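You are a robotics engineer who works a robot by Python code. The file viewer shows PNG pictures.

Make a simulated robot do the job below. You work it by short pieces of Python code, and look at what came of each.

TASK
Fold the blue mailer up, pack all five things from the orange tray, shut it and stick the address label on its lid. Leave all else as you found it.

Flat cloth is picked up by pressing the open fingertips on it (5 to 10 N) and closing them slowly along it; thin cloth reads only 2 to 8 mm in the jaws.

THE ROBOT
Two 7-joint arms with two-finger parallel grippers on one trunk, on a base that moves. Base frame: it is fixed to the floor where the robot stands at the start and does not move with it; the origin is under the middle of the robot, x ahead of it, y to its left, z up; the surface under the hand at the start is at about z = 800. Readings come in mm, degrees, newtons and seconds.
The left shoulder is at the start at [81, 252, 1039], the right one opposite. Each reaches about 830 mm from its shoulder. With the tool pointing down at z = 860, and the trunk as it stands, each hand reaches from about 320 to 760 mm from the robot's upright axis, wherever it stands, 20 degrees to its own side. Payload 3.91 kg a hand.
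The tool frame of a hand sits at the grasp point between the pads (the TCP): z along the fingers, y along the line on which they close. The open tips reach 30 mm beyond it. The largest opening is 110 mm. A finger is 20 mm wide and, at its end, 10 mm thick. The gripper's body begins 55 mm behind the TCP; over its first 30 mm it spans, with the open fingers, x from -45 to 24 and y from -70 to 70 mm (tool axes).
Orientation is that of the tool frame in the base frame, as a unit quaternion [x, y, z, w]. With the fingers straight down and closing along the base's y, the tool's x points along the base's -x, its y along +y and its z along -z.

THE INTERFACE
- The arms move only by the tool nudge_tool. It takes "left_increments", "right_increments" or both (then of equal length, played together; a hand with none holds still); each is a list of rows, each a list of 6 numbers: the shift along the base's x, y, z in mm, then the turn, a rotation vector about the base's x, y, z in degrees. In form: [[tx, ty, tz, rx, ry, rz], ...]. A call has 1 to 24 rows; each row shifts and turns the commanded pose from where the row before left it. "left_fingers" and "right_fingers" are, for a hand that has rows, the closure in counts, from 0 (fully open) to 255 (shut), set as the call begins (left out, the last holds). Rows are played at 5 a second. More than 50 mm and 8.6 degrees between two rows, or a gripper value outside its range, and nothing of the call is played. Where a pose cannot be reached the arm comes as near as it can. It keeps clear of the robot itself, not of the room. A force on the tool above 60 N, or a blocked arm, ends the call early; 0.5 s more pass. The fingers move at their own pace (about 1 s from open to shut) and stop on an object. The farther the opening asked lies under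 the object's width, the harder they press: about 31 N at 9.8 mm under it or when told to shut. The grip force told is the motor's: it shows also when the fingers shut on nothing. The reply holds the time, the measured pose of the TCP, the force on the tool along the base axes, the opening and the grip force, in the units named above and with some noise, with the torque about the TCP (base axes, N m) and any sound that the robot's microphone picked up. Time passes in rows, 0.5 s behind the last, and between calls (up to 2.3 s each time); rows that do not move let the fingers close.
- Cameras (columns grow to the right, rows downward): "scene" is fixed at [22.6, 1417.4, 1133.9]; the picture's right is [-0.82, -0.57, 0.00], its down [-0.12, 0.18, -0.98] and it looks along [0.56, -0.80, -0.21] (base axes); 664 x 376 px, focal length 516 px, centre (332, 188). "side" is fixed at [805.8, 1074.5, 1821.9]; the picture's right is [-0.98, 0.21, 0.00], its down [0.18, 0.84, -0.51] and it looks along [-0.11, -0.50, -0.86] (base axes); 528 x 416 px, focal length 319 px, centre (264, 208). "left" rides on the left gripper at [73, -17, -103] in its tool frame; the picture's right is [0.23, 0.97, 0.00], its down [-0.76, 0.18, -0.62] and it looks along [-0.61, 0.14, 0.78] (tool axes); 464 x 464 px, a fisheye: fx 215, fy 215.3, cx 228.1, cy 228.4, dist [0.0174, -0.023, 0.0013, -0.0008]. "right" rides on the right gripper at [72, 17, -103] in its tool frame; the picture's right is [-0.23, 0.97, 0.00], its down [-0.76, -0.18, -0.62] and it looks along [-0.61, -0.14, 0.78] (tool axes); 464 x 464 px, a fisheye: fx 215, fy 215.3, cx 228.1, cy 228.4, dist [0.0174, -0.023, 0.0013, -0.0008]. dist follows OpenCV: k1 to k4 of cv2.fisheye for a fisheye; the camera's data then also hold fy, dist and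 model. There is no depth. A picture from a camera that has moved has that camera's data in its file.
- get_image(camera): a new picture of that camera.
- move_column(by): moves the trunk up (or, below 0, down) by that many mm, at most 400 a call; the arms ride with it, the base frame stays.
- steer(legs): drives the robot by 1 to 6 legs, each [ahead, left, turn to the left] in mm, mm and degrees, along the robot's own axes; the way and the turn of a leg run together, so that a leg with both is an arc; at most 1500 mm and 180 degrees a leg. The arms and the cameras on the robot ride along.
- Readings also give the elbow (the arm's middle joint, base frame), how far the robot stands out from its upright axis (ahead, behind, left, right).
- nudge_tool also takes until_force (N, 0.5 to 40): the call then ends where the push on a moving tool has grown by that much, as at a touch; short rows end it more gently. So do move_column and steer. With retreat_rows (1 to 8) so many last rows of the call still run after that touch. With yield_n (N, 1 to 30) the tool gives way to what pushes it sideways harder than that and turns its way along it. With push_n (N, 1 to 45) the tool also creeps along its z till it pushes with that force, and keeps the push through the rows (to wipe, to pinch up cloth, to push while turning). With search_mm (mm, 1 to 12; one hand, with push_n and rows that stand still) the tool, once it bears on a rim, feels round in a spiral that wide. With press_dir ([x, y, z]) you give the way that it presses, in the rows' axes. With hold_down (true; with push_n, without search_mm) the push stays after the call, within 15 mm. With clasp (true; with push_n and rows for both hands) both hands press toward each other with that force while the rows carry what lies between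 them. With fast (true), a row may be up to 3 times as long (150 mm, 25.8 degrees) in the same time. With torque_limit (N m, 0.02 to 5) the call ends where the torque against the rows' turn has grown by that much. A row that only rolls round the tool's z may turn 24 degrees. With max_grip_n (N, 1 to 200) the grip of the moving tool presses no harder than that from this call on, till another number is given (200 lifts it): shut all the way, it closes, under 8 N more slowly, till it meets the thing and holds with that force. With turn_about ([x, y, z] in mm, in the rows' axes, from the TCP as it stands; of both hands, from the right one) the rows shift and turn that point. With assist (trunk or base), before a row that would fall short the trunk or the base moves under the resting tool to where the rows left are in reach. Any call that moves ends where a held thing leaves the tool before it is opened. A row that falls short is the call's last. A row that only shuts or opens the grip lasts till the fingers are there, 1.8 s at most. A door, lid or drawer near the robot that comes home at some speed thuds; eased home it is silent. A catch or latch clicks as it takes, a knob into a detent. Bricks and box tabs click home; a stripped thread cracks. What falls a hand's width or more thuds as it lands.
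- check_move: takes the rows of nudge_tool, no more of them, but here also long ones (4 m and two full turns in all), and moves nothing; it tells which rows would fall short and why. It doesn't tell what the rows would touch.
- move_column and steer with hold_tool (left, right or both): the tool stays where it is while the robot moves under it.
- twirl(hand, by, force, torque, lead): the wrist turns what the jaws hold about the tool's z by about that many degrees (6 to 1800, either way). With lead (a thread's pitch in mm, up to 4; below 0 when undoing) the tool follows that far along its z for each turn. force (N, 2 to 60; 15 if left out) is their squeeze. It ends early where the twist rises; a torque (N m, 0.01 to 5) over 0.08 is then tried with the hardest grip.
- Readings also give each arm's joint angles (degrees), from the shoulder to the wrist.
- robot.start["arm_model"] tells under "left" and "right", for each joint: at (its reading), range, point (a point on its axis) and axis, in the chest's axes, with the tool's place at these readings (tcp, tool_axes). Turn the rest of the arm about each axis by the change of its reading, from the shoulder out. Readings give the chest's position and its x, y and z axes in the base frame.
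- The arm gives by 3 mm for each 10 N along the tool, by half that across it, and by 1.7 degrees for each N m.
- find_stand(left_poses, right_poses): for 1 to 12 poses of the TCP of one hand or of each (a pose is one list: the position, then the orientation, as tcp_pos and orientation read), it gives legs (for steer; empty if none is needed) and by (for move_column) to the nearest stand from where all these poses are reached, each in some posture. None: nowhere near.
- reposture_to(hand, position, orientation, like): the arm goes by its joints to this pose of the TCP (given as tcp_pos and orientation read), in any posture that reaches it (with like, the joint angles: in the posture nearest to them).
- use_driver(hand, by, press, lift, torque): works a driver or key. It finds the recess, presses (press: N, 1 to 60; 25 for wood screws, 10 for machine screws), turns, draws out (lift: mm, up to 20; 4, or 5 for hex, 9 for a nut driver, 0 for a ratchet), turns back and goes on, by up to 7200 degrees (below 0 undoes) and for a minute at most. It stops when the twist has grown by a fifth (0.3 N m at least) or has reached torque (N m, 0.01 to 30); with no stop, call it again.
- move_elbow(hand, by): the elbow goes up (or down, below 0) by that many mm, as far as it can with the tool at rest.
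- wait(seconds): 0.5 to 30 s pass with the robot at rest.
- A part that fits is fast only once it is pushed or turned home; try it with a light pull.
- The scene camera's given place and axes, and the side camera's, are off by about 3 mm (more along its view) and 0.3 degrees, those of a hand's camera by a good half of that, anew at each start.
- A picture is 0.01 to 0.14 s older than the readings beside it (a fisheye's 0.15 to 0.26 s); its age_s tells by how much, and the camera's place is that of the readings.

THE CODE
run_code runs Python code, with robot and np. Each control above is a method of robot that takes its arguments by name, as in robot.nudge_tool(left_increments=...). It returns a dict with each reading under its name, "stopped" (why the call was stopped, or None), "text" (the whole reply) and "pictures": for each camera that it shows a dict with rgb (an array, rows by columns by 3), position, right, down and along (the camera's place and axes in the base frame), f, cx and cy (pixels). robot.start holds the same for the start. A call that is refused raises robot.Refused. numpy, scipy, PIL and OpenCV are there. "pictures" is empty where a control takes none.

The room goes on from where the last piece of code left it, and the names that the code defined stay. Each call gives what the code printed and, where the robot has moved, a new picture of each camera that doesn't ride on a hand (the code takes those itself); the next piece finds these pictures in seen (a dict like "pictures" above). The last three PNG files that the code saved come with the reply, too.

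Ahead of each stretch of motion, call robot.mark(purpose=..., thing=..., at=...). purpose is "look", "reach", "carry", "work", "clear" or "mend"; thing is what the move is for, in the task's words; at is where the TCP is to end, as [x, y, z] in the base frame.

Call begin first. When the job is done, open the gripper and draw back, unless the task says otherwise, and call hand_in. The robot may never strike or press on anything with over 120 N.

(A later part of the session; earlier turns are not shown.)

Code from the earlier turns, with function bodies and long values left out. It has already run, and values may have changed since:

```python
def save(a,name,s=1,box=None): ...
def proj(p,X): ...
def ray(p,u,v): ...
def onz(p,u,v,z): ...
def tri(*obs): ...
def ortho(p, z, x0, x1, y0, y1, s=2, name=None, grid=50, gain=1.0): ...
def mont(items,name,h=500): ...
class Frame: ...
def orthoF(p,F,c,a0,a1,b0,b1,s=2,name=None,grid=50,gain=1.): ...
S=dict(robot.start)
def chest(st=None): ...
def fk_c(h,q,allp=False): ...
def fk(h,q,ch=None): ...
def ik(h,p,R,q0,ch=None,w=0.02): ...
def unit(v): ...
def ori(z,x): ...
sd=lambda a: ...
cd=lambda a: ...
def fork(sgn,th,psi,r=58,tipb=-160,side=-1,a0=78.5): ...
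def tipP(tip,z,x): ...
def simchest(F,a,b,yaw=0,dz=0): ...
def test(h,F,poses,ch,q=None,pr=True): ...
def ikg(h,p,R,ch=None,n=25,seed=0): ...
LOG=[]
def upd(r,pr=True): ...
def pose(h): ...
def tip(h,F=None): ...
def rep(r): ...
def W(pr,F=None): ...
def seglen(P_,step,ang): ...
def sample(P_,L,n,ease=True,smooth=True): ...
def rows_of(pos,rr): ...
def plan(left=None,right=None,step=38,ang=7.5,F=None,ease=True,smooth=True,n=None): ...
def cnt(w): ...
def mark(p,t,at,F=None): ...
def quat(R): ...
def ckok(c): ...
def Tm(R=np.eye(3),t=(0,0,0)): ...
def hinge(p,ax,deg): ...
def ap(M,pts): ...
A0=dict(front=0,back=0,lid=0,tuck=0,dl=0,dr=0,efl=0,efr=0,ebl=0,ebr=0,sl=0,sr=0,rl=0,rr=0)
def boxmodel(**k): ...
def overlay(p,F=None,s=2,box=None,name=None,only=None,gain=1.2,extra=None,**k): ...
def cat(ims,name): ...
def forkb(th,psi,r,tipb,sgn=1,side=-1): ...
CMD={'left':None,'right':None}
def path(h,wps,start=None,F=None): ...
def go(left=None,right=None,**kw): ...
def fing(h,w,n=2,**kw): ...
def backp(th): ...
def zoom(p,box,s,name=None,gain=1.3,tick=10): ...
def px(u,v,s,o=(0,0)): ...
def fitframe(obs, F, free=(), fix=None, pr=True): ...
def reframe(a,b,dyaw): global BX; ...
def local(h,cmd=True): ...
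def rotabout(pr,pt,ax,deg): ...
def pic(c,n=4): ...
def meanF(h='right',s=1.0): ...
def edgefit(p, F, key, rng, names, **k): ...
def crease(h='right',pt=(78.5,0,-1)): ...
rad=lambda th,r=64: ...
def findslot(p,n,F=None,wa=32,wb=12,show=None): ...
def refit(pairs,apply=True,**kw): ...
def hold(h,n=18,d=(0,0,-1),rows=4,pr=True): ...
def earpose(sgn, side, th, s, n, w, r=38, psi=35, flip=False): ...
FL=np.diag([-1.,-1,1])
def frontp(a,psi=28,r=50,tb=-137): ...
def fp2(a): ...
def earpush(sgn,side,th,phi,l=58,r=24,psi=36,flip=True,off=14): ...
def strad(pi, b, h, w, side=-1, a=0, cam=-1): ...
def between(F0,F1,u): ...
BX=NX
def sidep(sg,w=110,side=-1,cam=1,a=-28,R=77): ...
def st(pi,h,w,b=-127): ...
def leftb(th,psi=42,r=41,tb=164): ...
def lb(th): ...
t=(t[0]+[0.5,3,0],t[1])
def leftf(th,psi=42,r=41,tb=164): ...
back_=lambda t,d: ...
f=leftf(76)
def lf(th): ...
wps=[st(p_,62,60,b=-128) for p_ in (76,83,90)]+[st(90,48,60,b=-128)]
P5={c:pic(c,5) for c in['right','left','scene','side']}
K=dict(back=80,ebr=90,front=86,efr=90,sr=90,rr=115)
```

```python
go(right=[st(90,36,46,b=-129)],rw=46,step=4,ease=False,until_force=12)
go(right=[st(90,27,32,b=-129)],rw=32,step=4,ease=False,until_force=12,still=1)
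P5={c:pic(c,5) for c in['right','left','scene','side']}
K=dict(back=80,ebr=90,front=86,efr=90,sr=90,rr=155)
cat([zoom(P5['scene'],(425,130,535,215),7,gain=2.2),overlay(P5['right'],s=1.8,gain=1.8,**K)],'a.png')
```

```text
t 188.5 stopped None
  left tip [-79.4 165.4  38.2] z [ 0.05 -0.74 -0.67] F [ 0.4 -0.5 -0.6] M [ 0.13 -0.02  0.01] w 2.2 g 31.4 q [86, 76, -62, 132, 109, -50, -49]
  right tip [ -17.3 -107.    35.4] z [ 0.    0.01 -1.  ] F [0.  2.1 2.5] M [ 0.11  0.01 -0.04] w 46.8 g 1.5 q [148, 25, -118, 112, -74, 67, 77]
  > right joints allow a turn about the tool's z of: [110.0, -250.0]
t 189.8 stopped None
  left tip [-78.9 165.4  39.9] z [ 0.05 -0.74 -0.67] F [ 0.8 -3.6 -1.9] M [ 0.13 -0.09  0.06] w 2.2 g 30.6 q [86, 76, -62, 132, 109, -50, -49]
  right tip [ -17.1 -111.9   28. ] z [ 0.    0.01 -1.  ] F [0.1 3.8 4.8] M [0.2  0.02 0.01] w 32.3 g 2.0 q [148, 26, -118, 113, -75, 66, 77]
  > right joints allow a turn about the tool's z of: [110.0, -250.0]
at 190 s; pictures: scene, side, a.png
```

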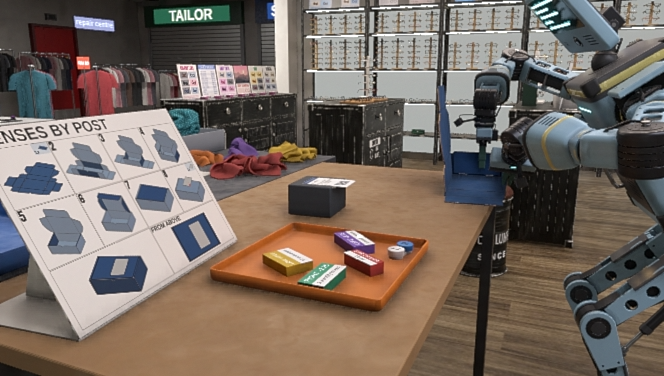

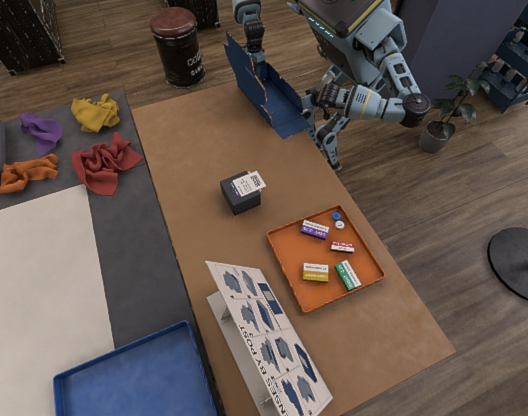

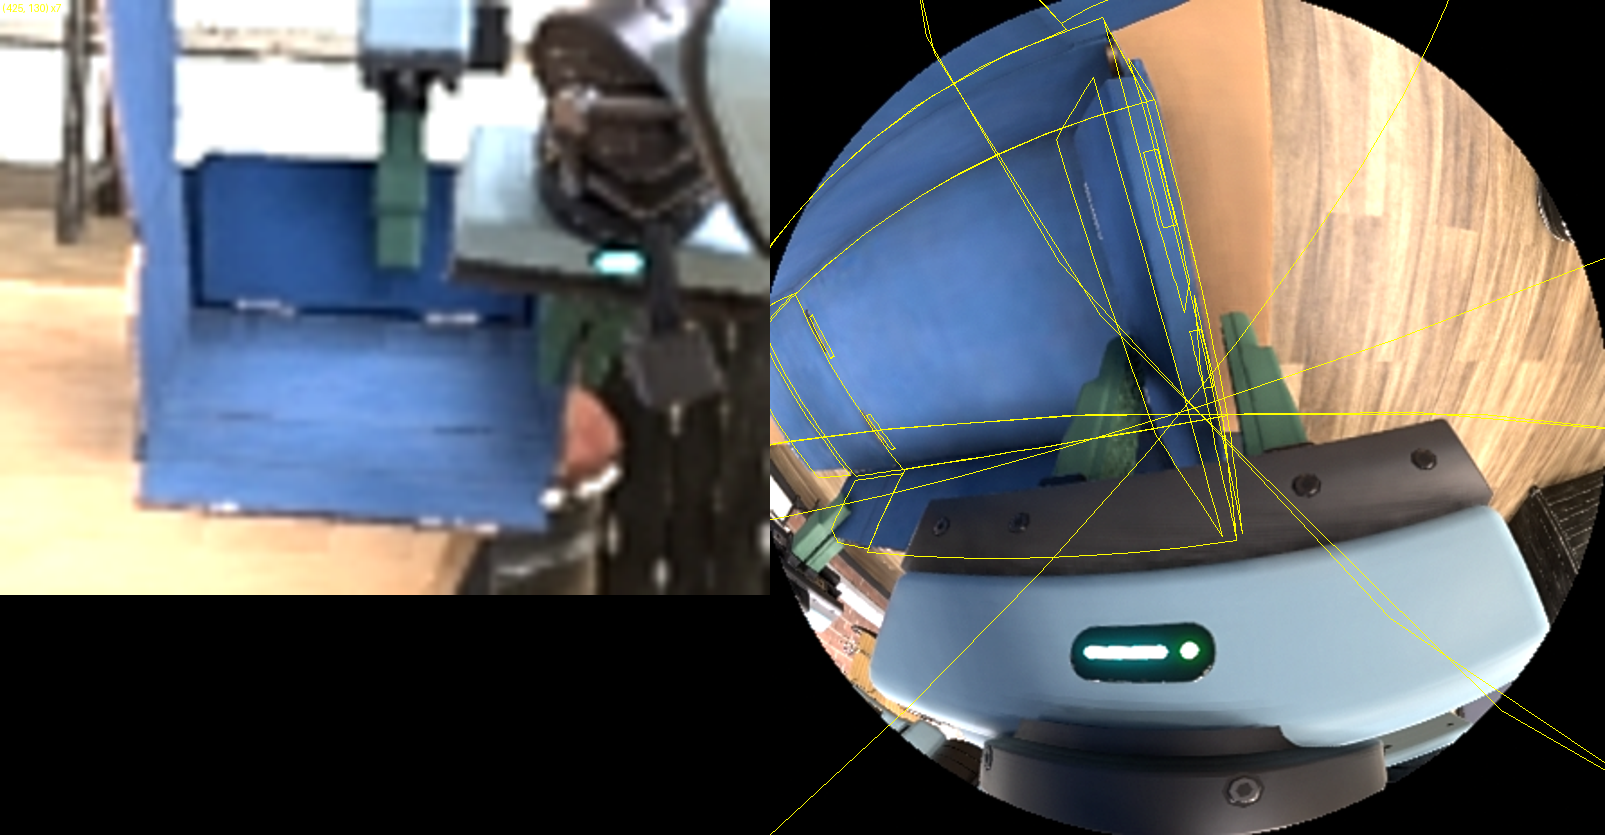

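```python
go(right=[st(90,27,19,b=-129)],rw=19,step=3,ease=False,still=1)
fing('right',0,2,max_grip_n=22)
P5={c:pic(c,5) for c in['right','left','scene','side']}
K=dict(back=80,ebr=90,front=86,efr=90,sr=90,rr=180)
cat([zoom(P5['scene'],(425,130,535,215),7,gain=2.2),overlay(P5['right'],s=1.8,gain=1.8,only=[])],'a.png')
```

```text
t 190.7 stopped None
  left tip [-78.5 162.8  39.6] z [ 0.06 -0.75 -0.66] F [ 1.2 -7.3 -0.6] M [ 0.   -0.02  0.07] w 2.2 g 30.2 q [86, 76, -62, 132, 109, -50, -49]
  right tip [ -17.8 -116.1   26.7] z [ 0.    0.01 -1.  ] F [-1.4  7.9  0.1] M [ 0.22  0.06 -0.07] w 20.5 g 3.8 q [148, 27, -119, 113, -75, 66, 77]
  > right joints allow a turn about the tool's z of: [110.0, -250.0]
t 192.0 stopped None
  left tip [-78.8 163.   40.2] z [ 0.05 -0.75 -0.66] F [ 1.4 -8.2  1.7] M [-0.02 -0.09  0.05] w 2.2 g 31.5 q [86, 76, -62, 132, 109, -50, -49]
  right tip [ -17.5 -116.8   26.9] z [ 0.01 -0.01 -1.  ] F [-1.1  6.9  0.4] M [-0.03 -0.02 -0.28] w 8.5 g 20.8 q [148, 27, -119, 113, -75, 67, 77]
  > right joints allow a turn about the tool's z of: [110.0, -250.0]
at 192 s; pictures: scene, side, a.png
```

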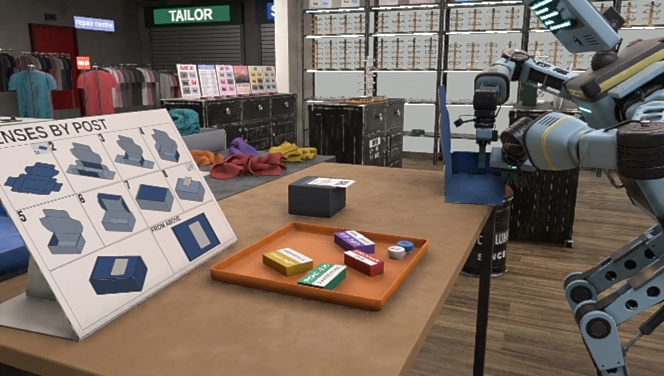

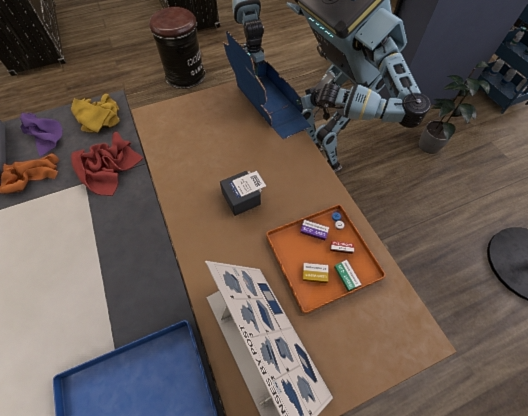

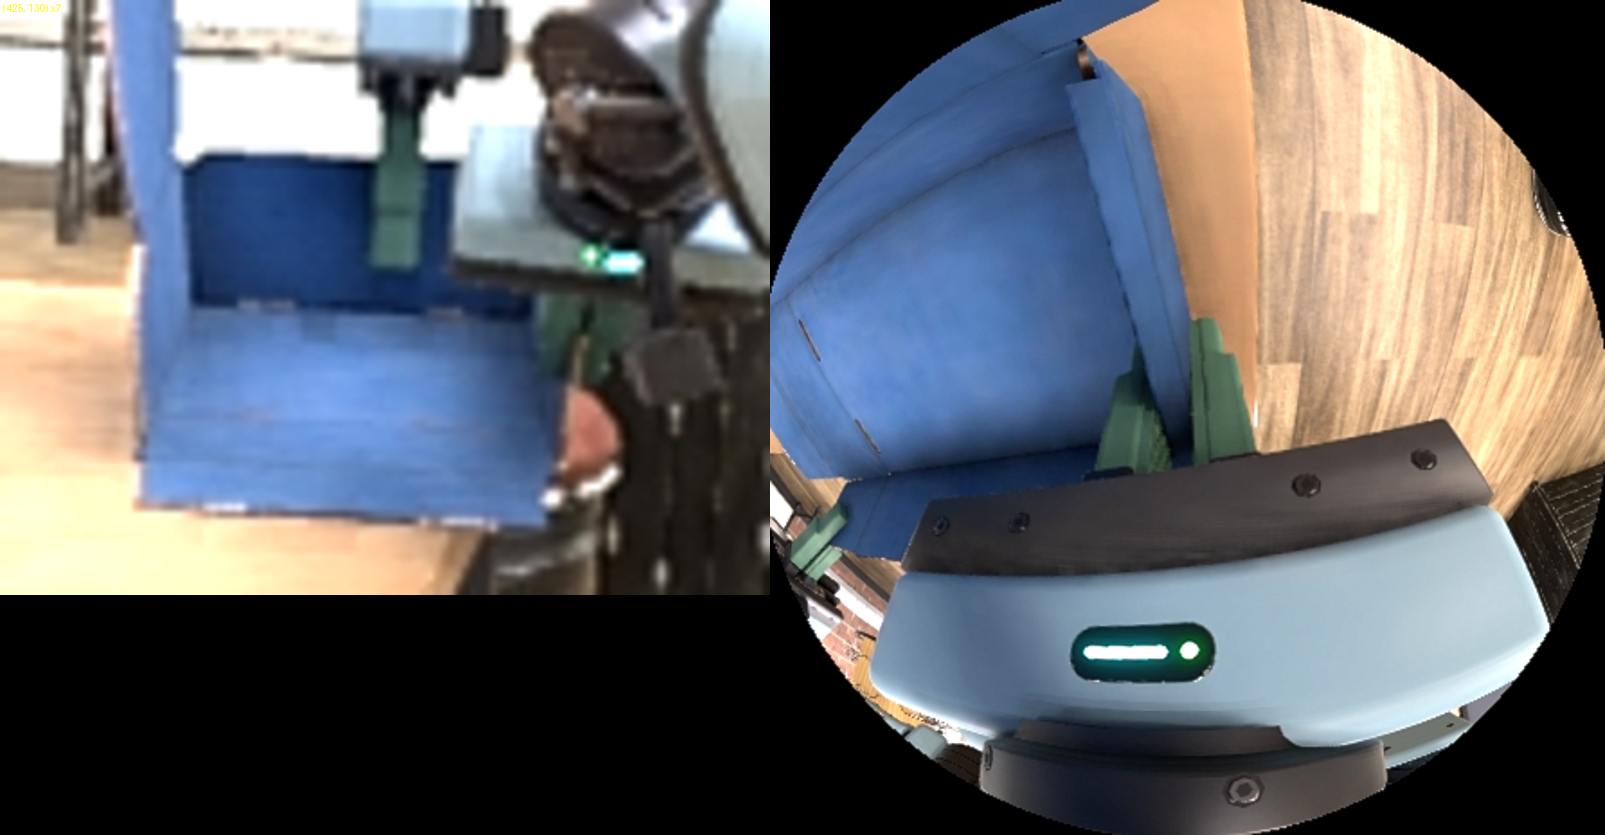

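```python
print(LOG[-1][-400:])
def palm(tau,a,h,b):
    return tipP([a,b,h],[sd(tau),0,-cd(tau)],[1,0,0])
fing('right',12.5,1,max_grip_n=40)
mark('work','blue mailer',palm(28,40,8,-117.3)[0])
go(right=[palm(10,3,26,-117.3),palm(28,40,22,-117.3)],ang=4,step=9,until_force=10,still=1)
P5={c:pic(c,5) for c in['right','left','scene','side']}
cat([zoom(P5['scene'],(425,110,535,215),7,gain=2.2),overlay(P5['right'],s=1.8,gain=1.8,only=[])],'a.png')
```

```text
.6, -118.8, 112.9, -75.4, 66.8, 77.3]
right_elbow: [573.4, -536.3, 1163.2]
right joints allow a turn about the tool's z of: [110.0, -250.0]
trunk travel left (down, up): [-312.0, 202.0]
robot x, y, heading: [102.7, -294.4, 19.3]
stands out: [557.0, 314.0, 640.0, 450.0]
chest position: [163.5, -276.1, 1059.8]
chest axes: [[0.791, 0.2768, -0.5456], [-0.3302, 0.9439, 0.0001], [0.5151, 0.1801, 0.838]]
t 193.8 stopped None
  left tip [-77.3 164.8  39.9] z [ 0.05 -0.75 -0.66] F [ 1.  -2.5  0.2] M [-0.02 -0.12 -0.02] w 2.2 g 31.0 q [86, 76, -62, 132, 109, -50, -49]
  right tip [ -19.3 -115.9   24.8] z [ 0. -0. -1.] F [-0.3  2.1 -0.2] M [ 0.07 -0.02 -0.03] w 12.9 g 0.5 q [148, 26, -119, 113, -76, 67, 79]
  > right joints allow a turn about the tool's z of: [110.0, -250.0]
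t 195.7 stopped stopped in row 6 (right hand): the force on the tool changed by as much as was asked; the commanded pose now lies on the row's line, as far along as the tool got
  left tip [-76.9 163.   39.6] z [ 0.06 -0.75 -0.66] F [ 0.5 -2.6 -0.5] M [-0.05 -0.11  0.06] w 2.2 g 31.0 q [86, 76, -62, 132, 108, -49, -48]
  right tip [  11.6 -114.9   27. ] z [ 0.26  0.01 -0.96] F [-2.4  2.8 -0.7] M [0.08 0.02 0.04] w 13.0 g 1.0 q [147, 27, -119, 119, -94, 64, 89]
  > right joints allow a turn about the tool's z of: [80.0, -260.0]
  > stopped in row 6 (right hand): the force on the tool changed by as much as was asked; the commanded pose now lies on the row's line, as far along as the tool got
at 196 s; pictures: scene, side, a.png
```

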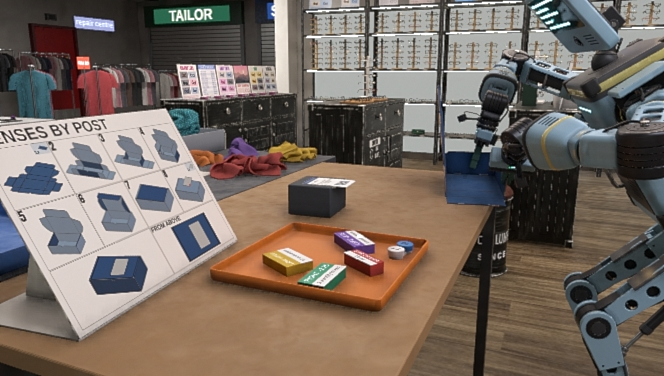

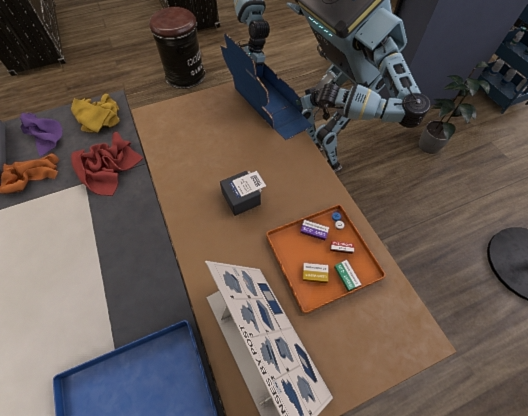

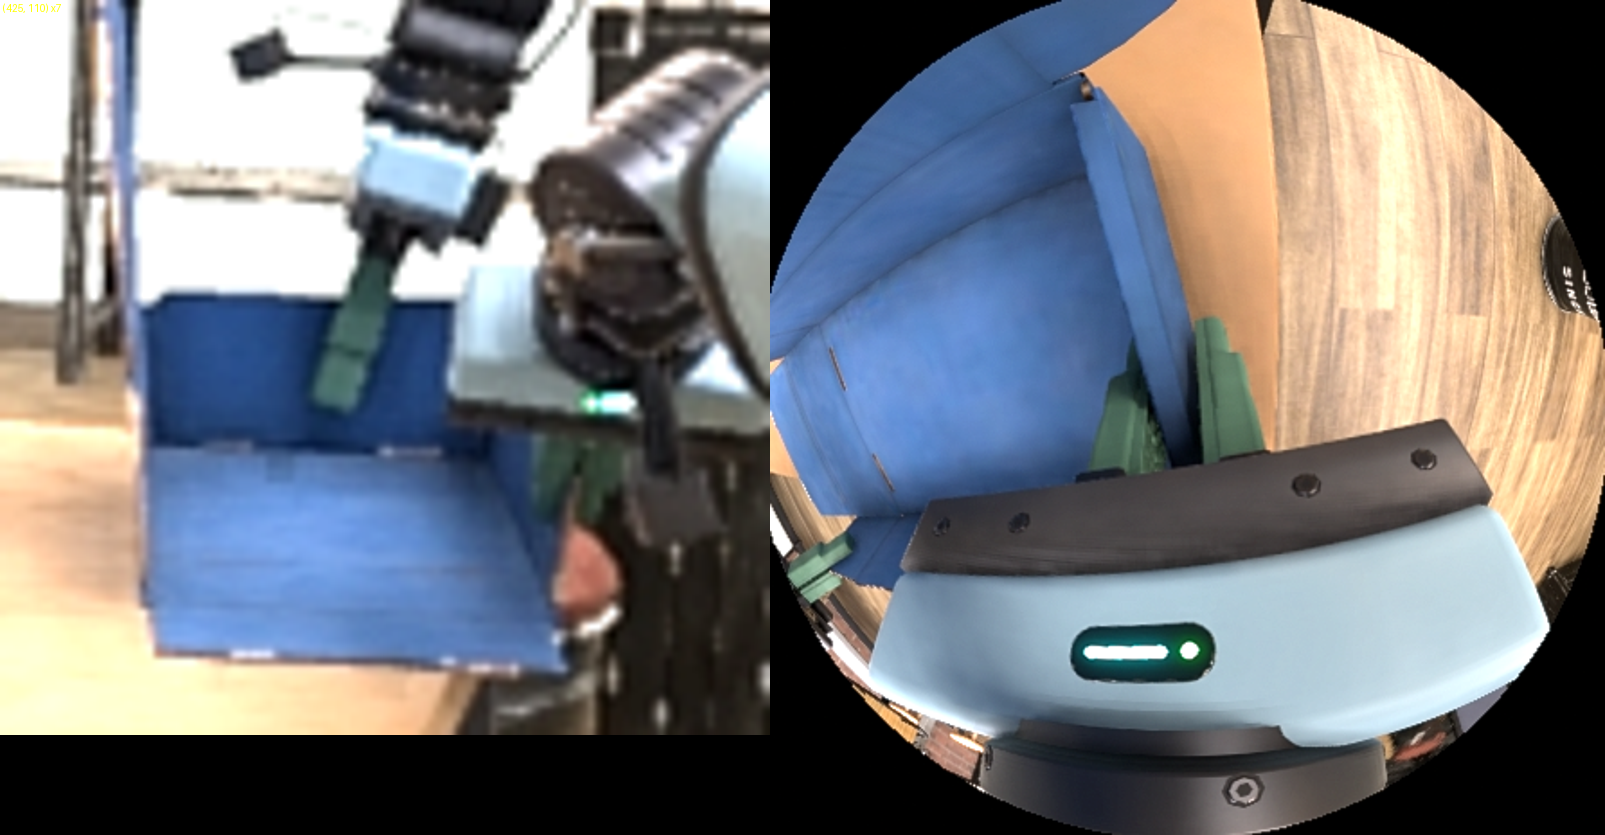

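```python
orthoF(P5['right'],BX,0,-130,130,-200,300,2.2,'a.png',gain=1.8)
orthoF(P5['left'],BX,0,-130,130,-200,300,2.2,'b.png',gain=1.8)
refit([(P5['right'],'slot0'),(P5['right'],'slot2'),(P5['left'],'slot0'),(P5['left'],'slot2')],apply=False)
```

```text
slot0 [8.8 9. ] 0.126
slot2 [7.8 6.8] 0.145
slot0 [8.5 5.5] 0.05
slot2 [-7.2  1.5] 0.093
shift [8.4 5.8] dyaw 1.96
at 196 s; pictures: a.png, b.png
```

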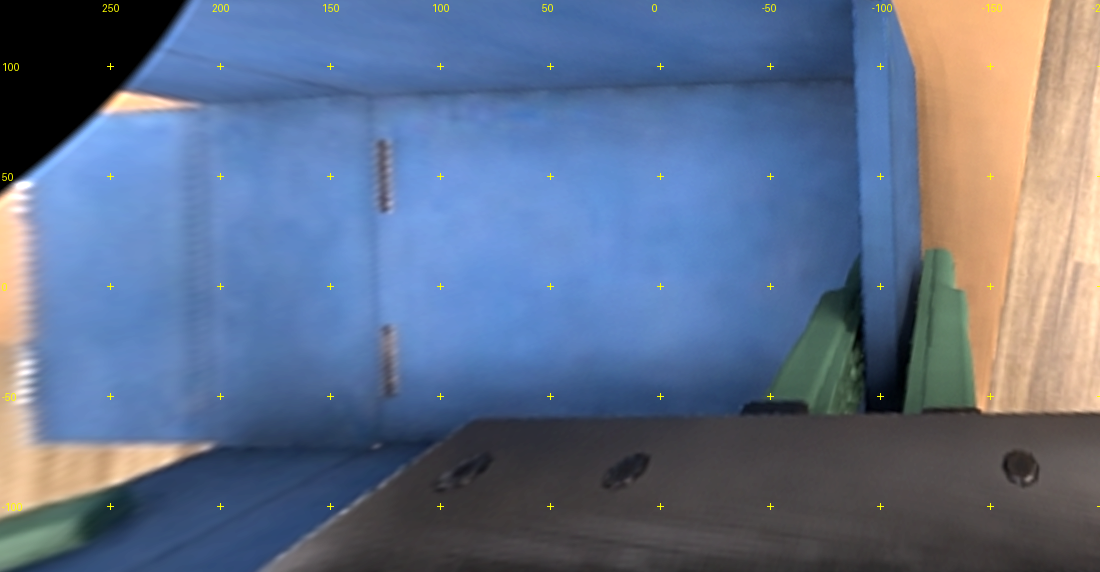

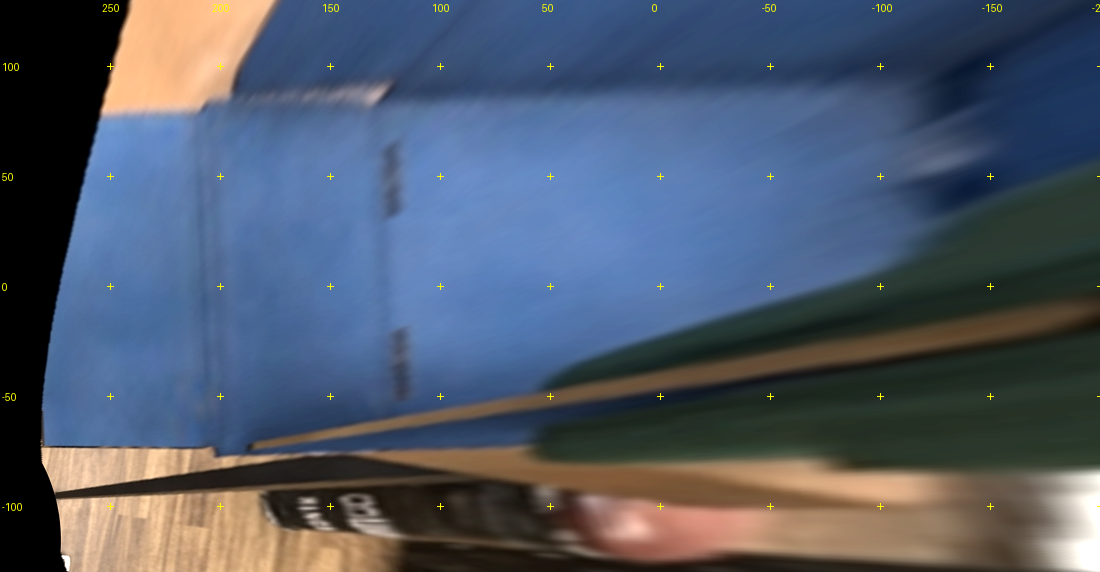

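```python
reframe(11.5,5,2);CMD['right']=None;CMD['left']=None
t0=tip('right');print(t0)
go(right=[palm(23,t0[0]+5,22,t0[1]+0.3)],ang=3,step=3,until_force=10)
t0=tip('right')
mark('work','blue mailer',palm(23,t0[0],6,t0[1])[0])
go(right=[palm(23,t0[0],3,t0[1])],step=2,ease=False,until_force=18,still=1)
P5={c:pic(c,5) for c in['right','left','scene','side']}
cat([zoom(P5['scene'],(425,110,535,215),7,gain=2.2),overlay(P5['right'],s=1.8,gain=1.8,only=[])],'a.png')
```

```text
[  -4.11008416 -119.8268846    26.95204812]
t 196.9 stopped None
  left tip [-82.8 161.3  39.4] z [ 0.04 -0.74 -0.67] F [ 1.7 -2.2 -1.3] M [ 0.11 -0.09  0.1 ] w 2.2 g 30.6 q [86, 76, -62, 132, 107, -50, -47]
  right tip [   1.2 -118.6   22.3] z [ 0.4   0.   -0.92] F [-0.9  2.9  0.9] M [ 0.07 -0.03  0.06] w 12.9 g 1.1 q [147, 27, -120, 123, -107, 64, 97]
  > right joints allow a turn about the tool's z of: [80.0, -280.0]
t 199.8 stopped stopped in row 11 (right hand): the force on the tool changed by as much as was asked; the commanded pose now lies on the row's line, as far along as the tool got
  left tip [-82.9 161.4  39.2] z [ 0.04 -0.74 -0.67] F [ 0.3 -0.2 -1. ] M [ 0.   -0.04  0.02] w 2.2 g 30.8 q [86, 76, -62, 132, 107, -50, -47]
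  right tip [   1.4 -117.     9.9] z [ 0.37  0.01 -0.93] F [-0.  -0.3  4.6] M [0.07 0.36 0.06] w 12.8 g 0.2 q [145, 27, -120, 122, -106, 63, 96]
  > right joints allow a turn about the tool's z of: [80.0, -280.0]
  > stopped in row 11 (right hand): the force on the tool changed by as much as was asked; the commanded pose now lies on the row's line, as far along as the tool got
at 200 s; pictures: scene, side, a.png
```

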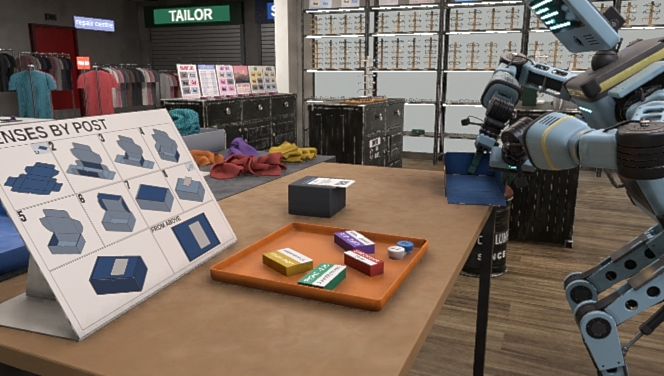

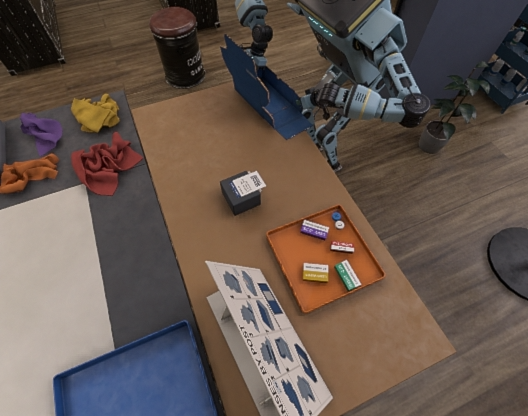

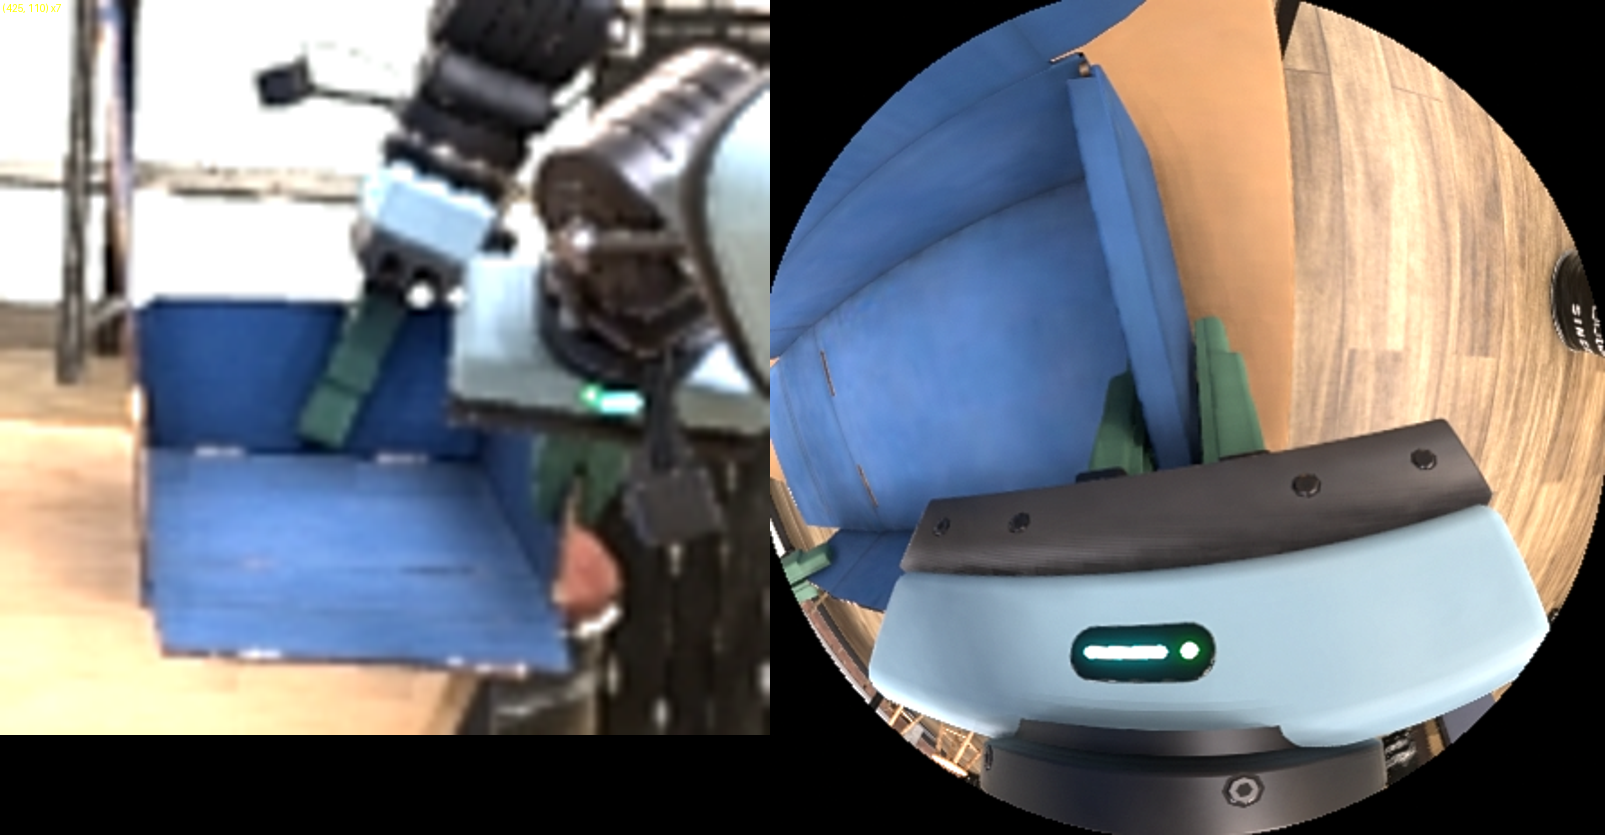

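```python
fing('right',0,2,max_grip_n=14)
r=upd(robot.nudge_tool(right_increments=[[0]*6]*6,push_n=25,press_dir=[0,0,-1]));CMD['right']=None
P5={c:pic(c,8) for c in['right','left','scene','side']}
cat([zoom(P5['scene'],(425,110,535,215),7,gain=2.2),overlay(P5['right'],s=1.8,gain=1.8,only=[])],'a.png')
zoom(P5['left'],(200,160,320,250),7,'b.png',gain=3.2)
```

```text
t 200.5 stopped None
  left tip [-82.7 161.3  39.2] z [ 0.05 -0.74 -0.67] F [ 1.1 -1.4  0.3] M [ 0.   -0.04  0.05] w 2.2 g 31.3 q [86, 76, -62, 132, 107, -50, -47]
  right tip [   1.2 -117.2    9.9] z [ 0.37  0.01 -0.93] F [-0.1  3.6  3.7] M [-0.11  0.31  0.01] w 9.0 g 12.7 q [145, 27, -120, 122, -106, 63, 96]
  > right joints allow a turn about the tool's z of: [80.0, -280.0]
t 201.9 stopped None
  left tip [-81.8 159.8  38.5] z [ 0.05 -0.74 -0.67] F [ 2.1 -2.1  0.3] M [-0.   -0.06  0.13] w 2.2 g 31.5 q [86, 76, -62, 132, 107, -49, -47]
  right tip [   1.3 -117.1    9.4] z [ 0.37  0.01 -0.93] F [ 0.3  0.4 23.8] M [-0.22  0.65  0.15] w 9.1 g 13.2 q [145, 27, -120, 122, -107, 63, 96]
  > right joints allow a turn about the tool's z of: [80.0, -280.0]
at 202 s; pictures: scene, side, a.png, b.png
```

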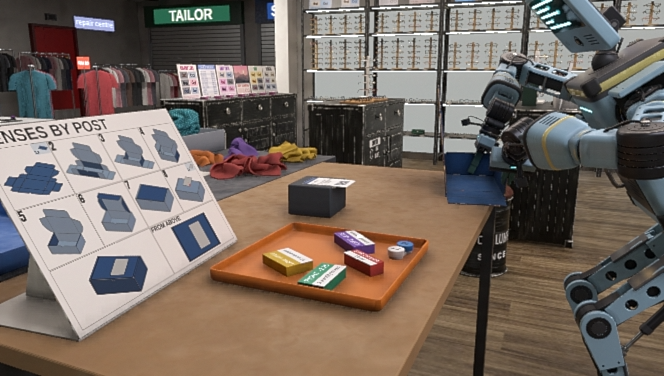

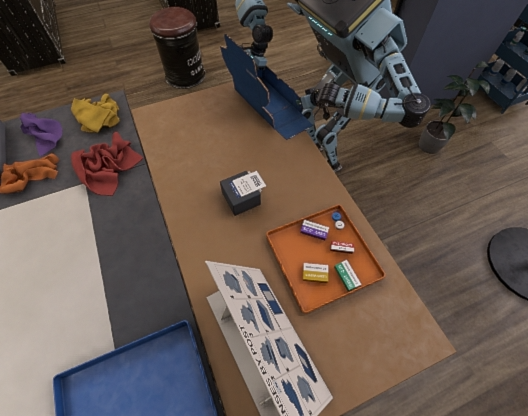

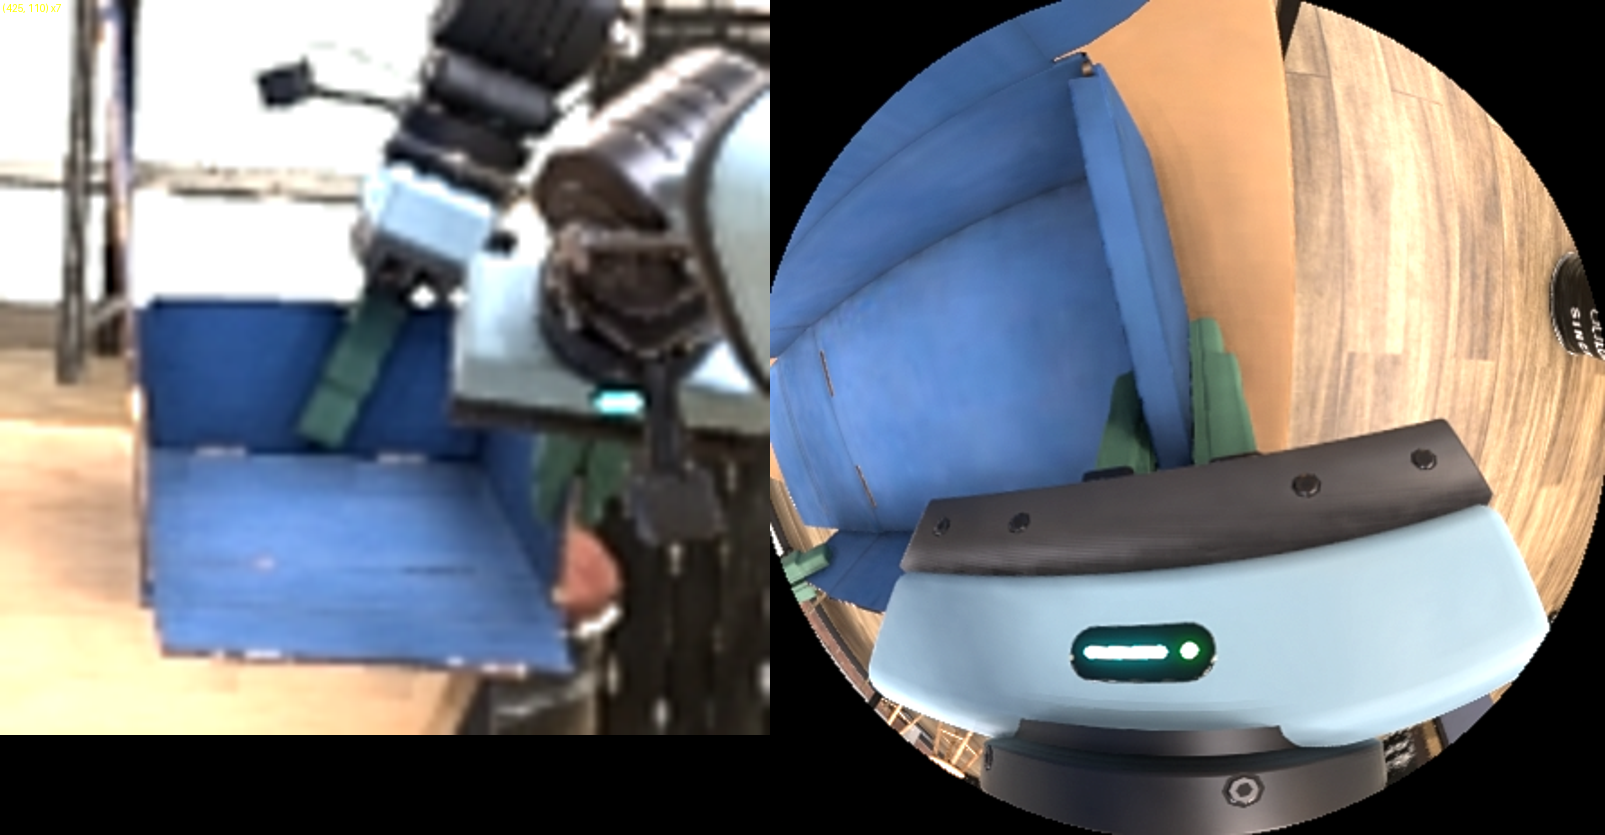

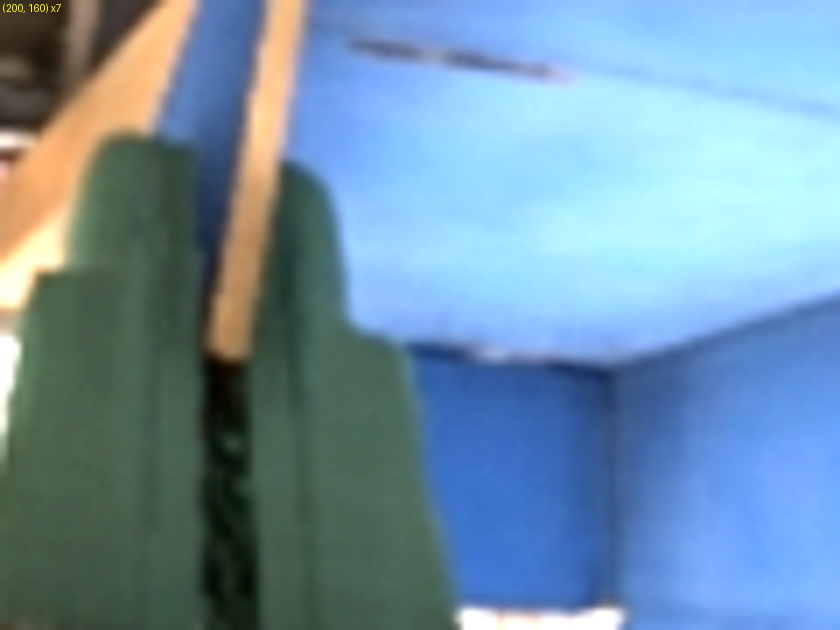

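```python
import inspect
print(A0)
P5={c:pic(c) for c in ['scene','side','left','right']}
for h in ['left','right']:
    print(h,tip(h).round(1),local(h,False)[1].round(2).T, S[h+'_opening'] if h+'_opening' in S else '', (BX.R.T@np.array(S[h+'_contact_force'])).round(1))
print(list(S.keys()))
cat([zoom(P5['scene'],(0,0,664,376),1.5)],'a.png')
cat([zoom(P5['side'],(0,0,528,416),2)],'b.png')
cat([zoom(P5['left'],(0,0,464,464),1.6),zoom(P5['right'],(0,0,464,464),1.6)],'c.png')
```

```text
{'front': 0, 'back': 0, 'lid': 0, 'tuck': 0, 'dl': 0, 'dr': 0, 'efl': 0, 'efr': 0, 'ebl': 0, 'ebr': 0, 'sl': 0, 'sr': 0, 'rl': 0, 'rr': 0}
left [-81.8 159.8  38.5] [[ 0.08  0.67 -0.74]
 [ 1.   -0.02  0.09]
 [ 0.05 -0.74 -0.67]]  [ 2.1 -2.1  0.3]
right [   1.3 -117.1    9.4] [[ 0.93  0.01  0.37]
 [ 0.01 -1.   -0.  ]
 [ 0.37  0.01 -0.93]]  [ 0.3  0.4 23.8]
['stopped', 'text', 'clock', 'left_tcp_pos', 'left_orientation', 'left_contact_force', 'left_moment', 'left_width', 'left_grasp_force', 'left_joint angles', 'left_elbow', 'right_tcp_pos', 'right_orientation', 'right_contact_force', 'right_moment', 'right_width', 'right_grasp_force', 'right_joint angles', 'right_elbow', 'trunk travel left (down, up)', 'robot x, y, heading', 'stands out', 'chest position', 'chest axes', 'pictures', 'arm_model', "left joints allow a turn about the tool's z of", 'stopped in row 8 (left hand)', 'left_still pressing with', "right joints allow a turn about the tool's z of", 'left_mean force', 'right_mean force', 'the left forearm leant on something, up to 8 N', 'stopped in row 5 (left hand)', 'stopped in row 7 (left hand)', 'stopped in row 8 (right hand)', 'stopped in row 16 (right hand)', 'stopped in row 4 (right hand)', 'stopped in row 6 (right hand)', 'stopped in row 11 (right hand)']
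at 202 s; pictures: a.png, b.png, c.png
```

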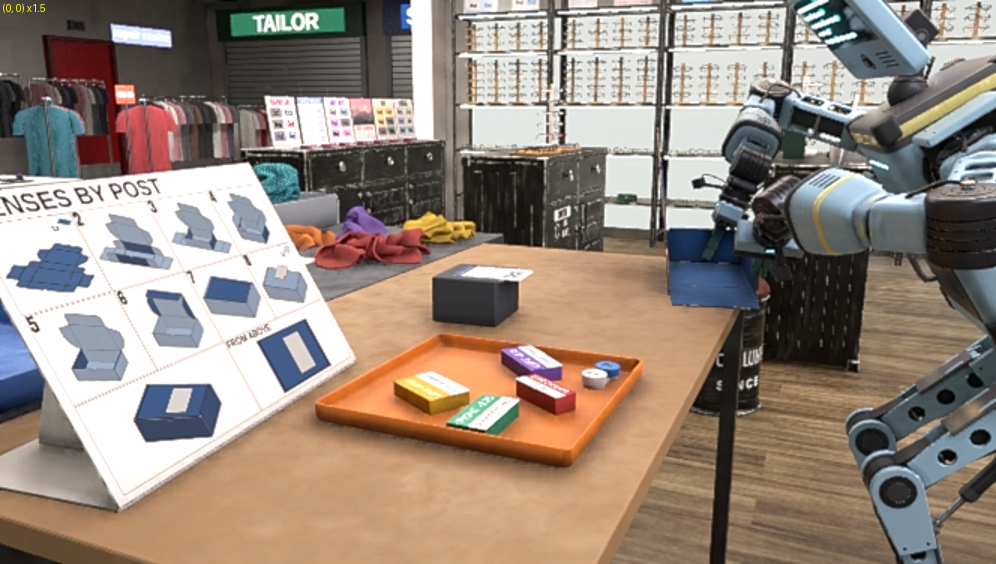

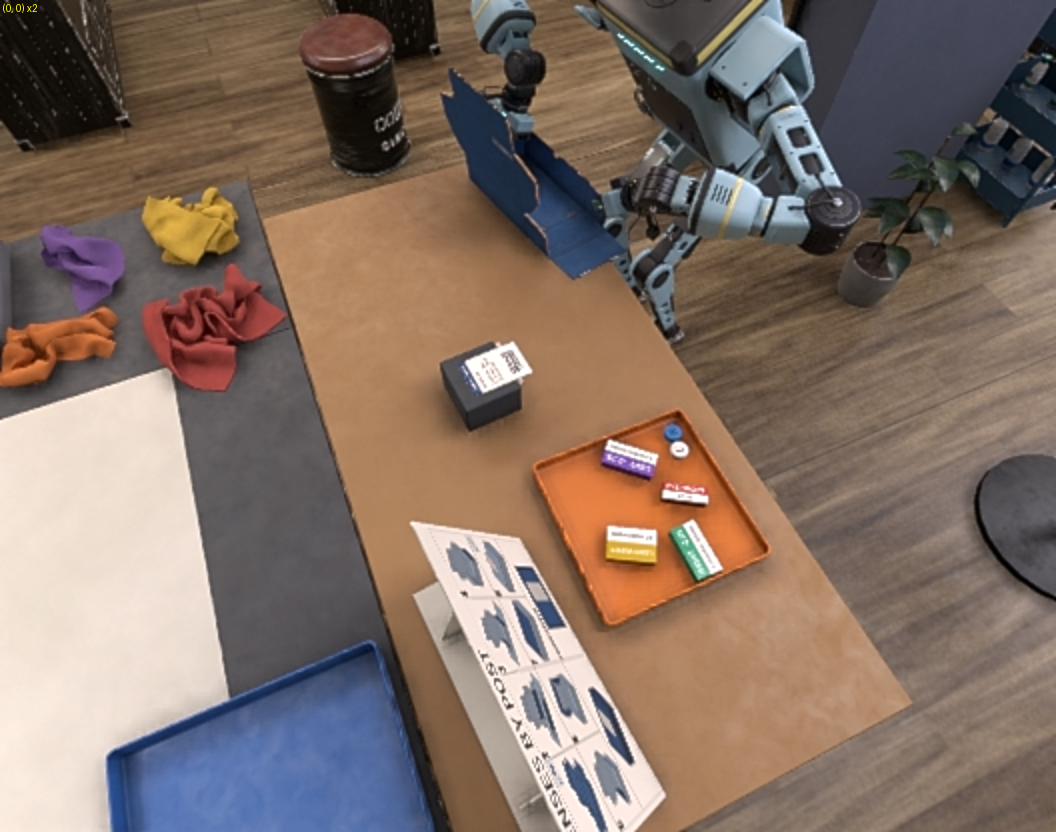

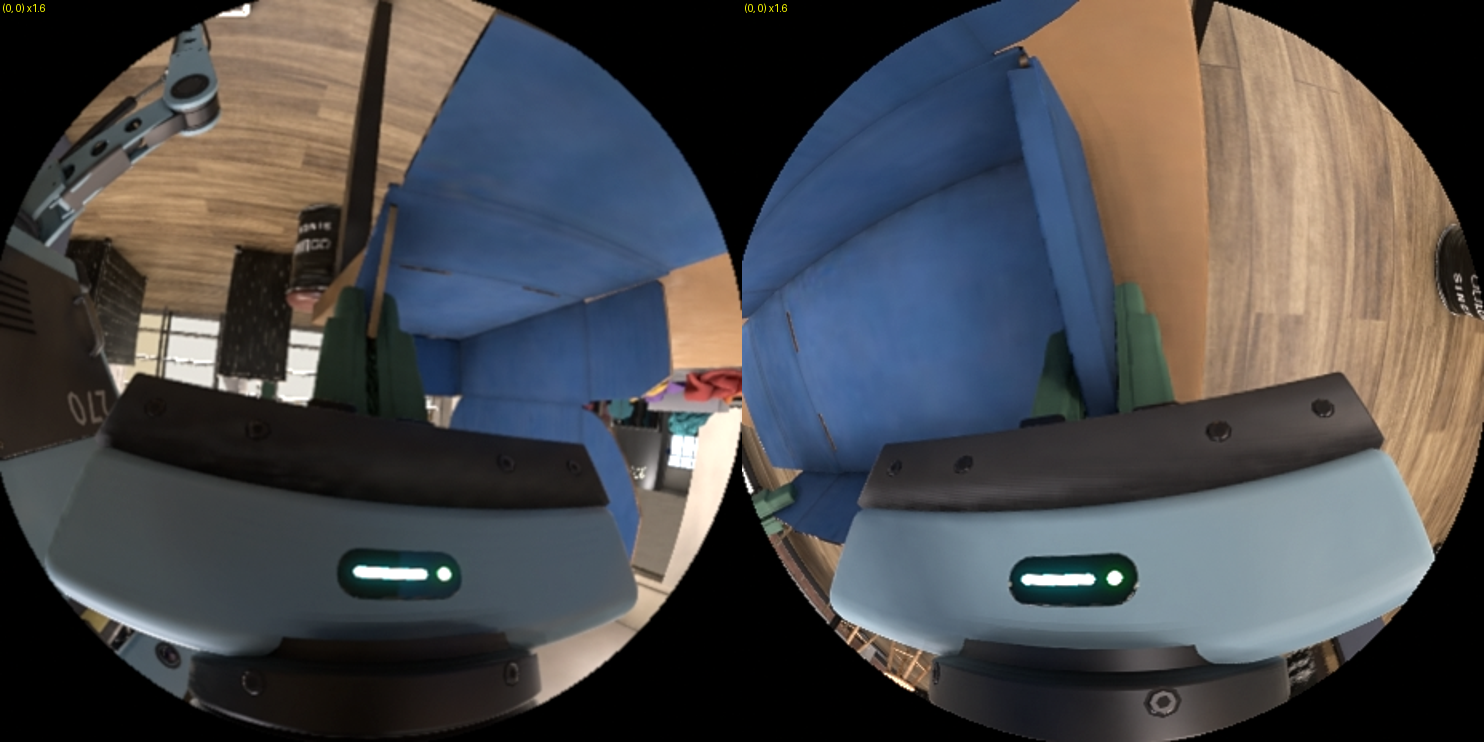

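```python
P6={c:pic(c,8) for c in ['scene','left','right']}
a=zoom(P6['left'],(230,180,320,250),9,gain=2.2);b=overlay(P6['left'],s=9,box=(230,180,320,250),gain=2.2,only=['base','slot1','slot3','sr','ir','back'],front=86,back=82,sr=90,rr=180)
cat([a,b],'a.png')
a=zoom(P6['scene'],(435,140,525,215),9,gain=2);b=overlay(P6['scene'],s=9,box=(435,140,525,215),gain=2,only=['base','slot1','slot3','sr','ir','back'],front=86,back=82,sr=90,rr=180)
cat([a,b],'b.png')
a=zoom(P6['right'],(130,10,270,270),4,gain=1.6);b=overlay(P6['right'],s=4,box=(130,10,270,270),gain=1.6,only=['base','slot1','slot3','sr','ir','back'],front=86,back=82,sr=90,rr=180)
cat([a,b],'c.png')
```

```text
at 202 s; pictures: a.png, b.png, c.png
```

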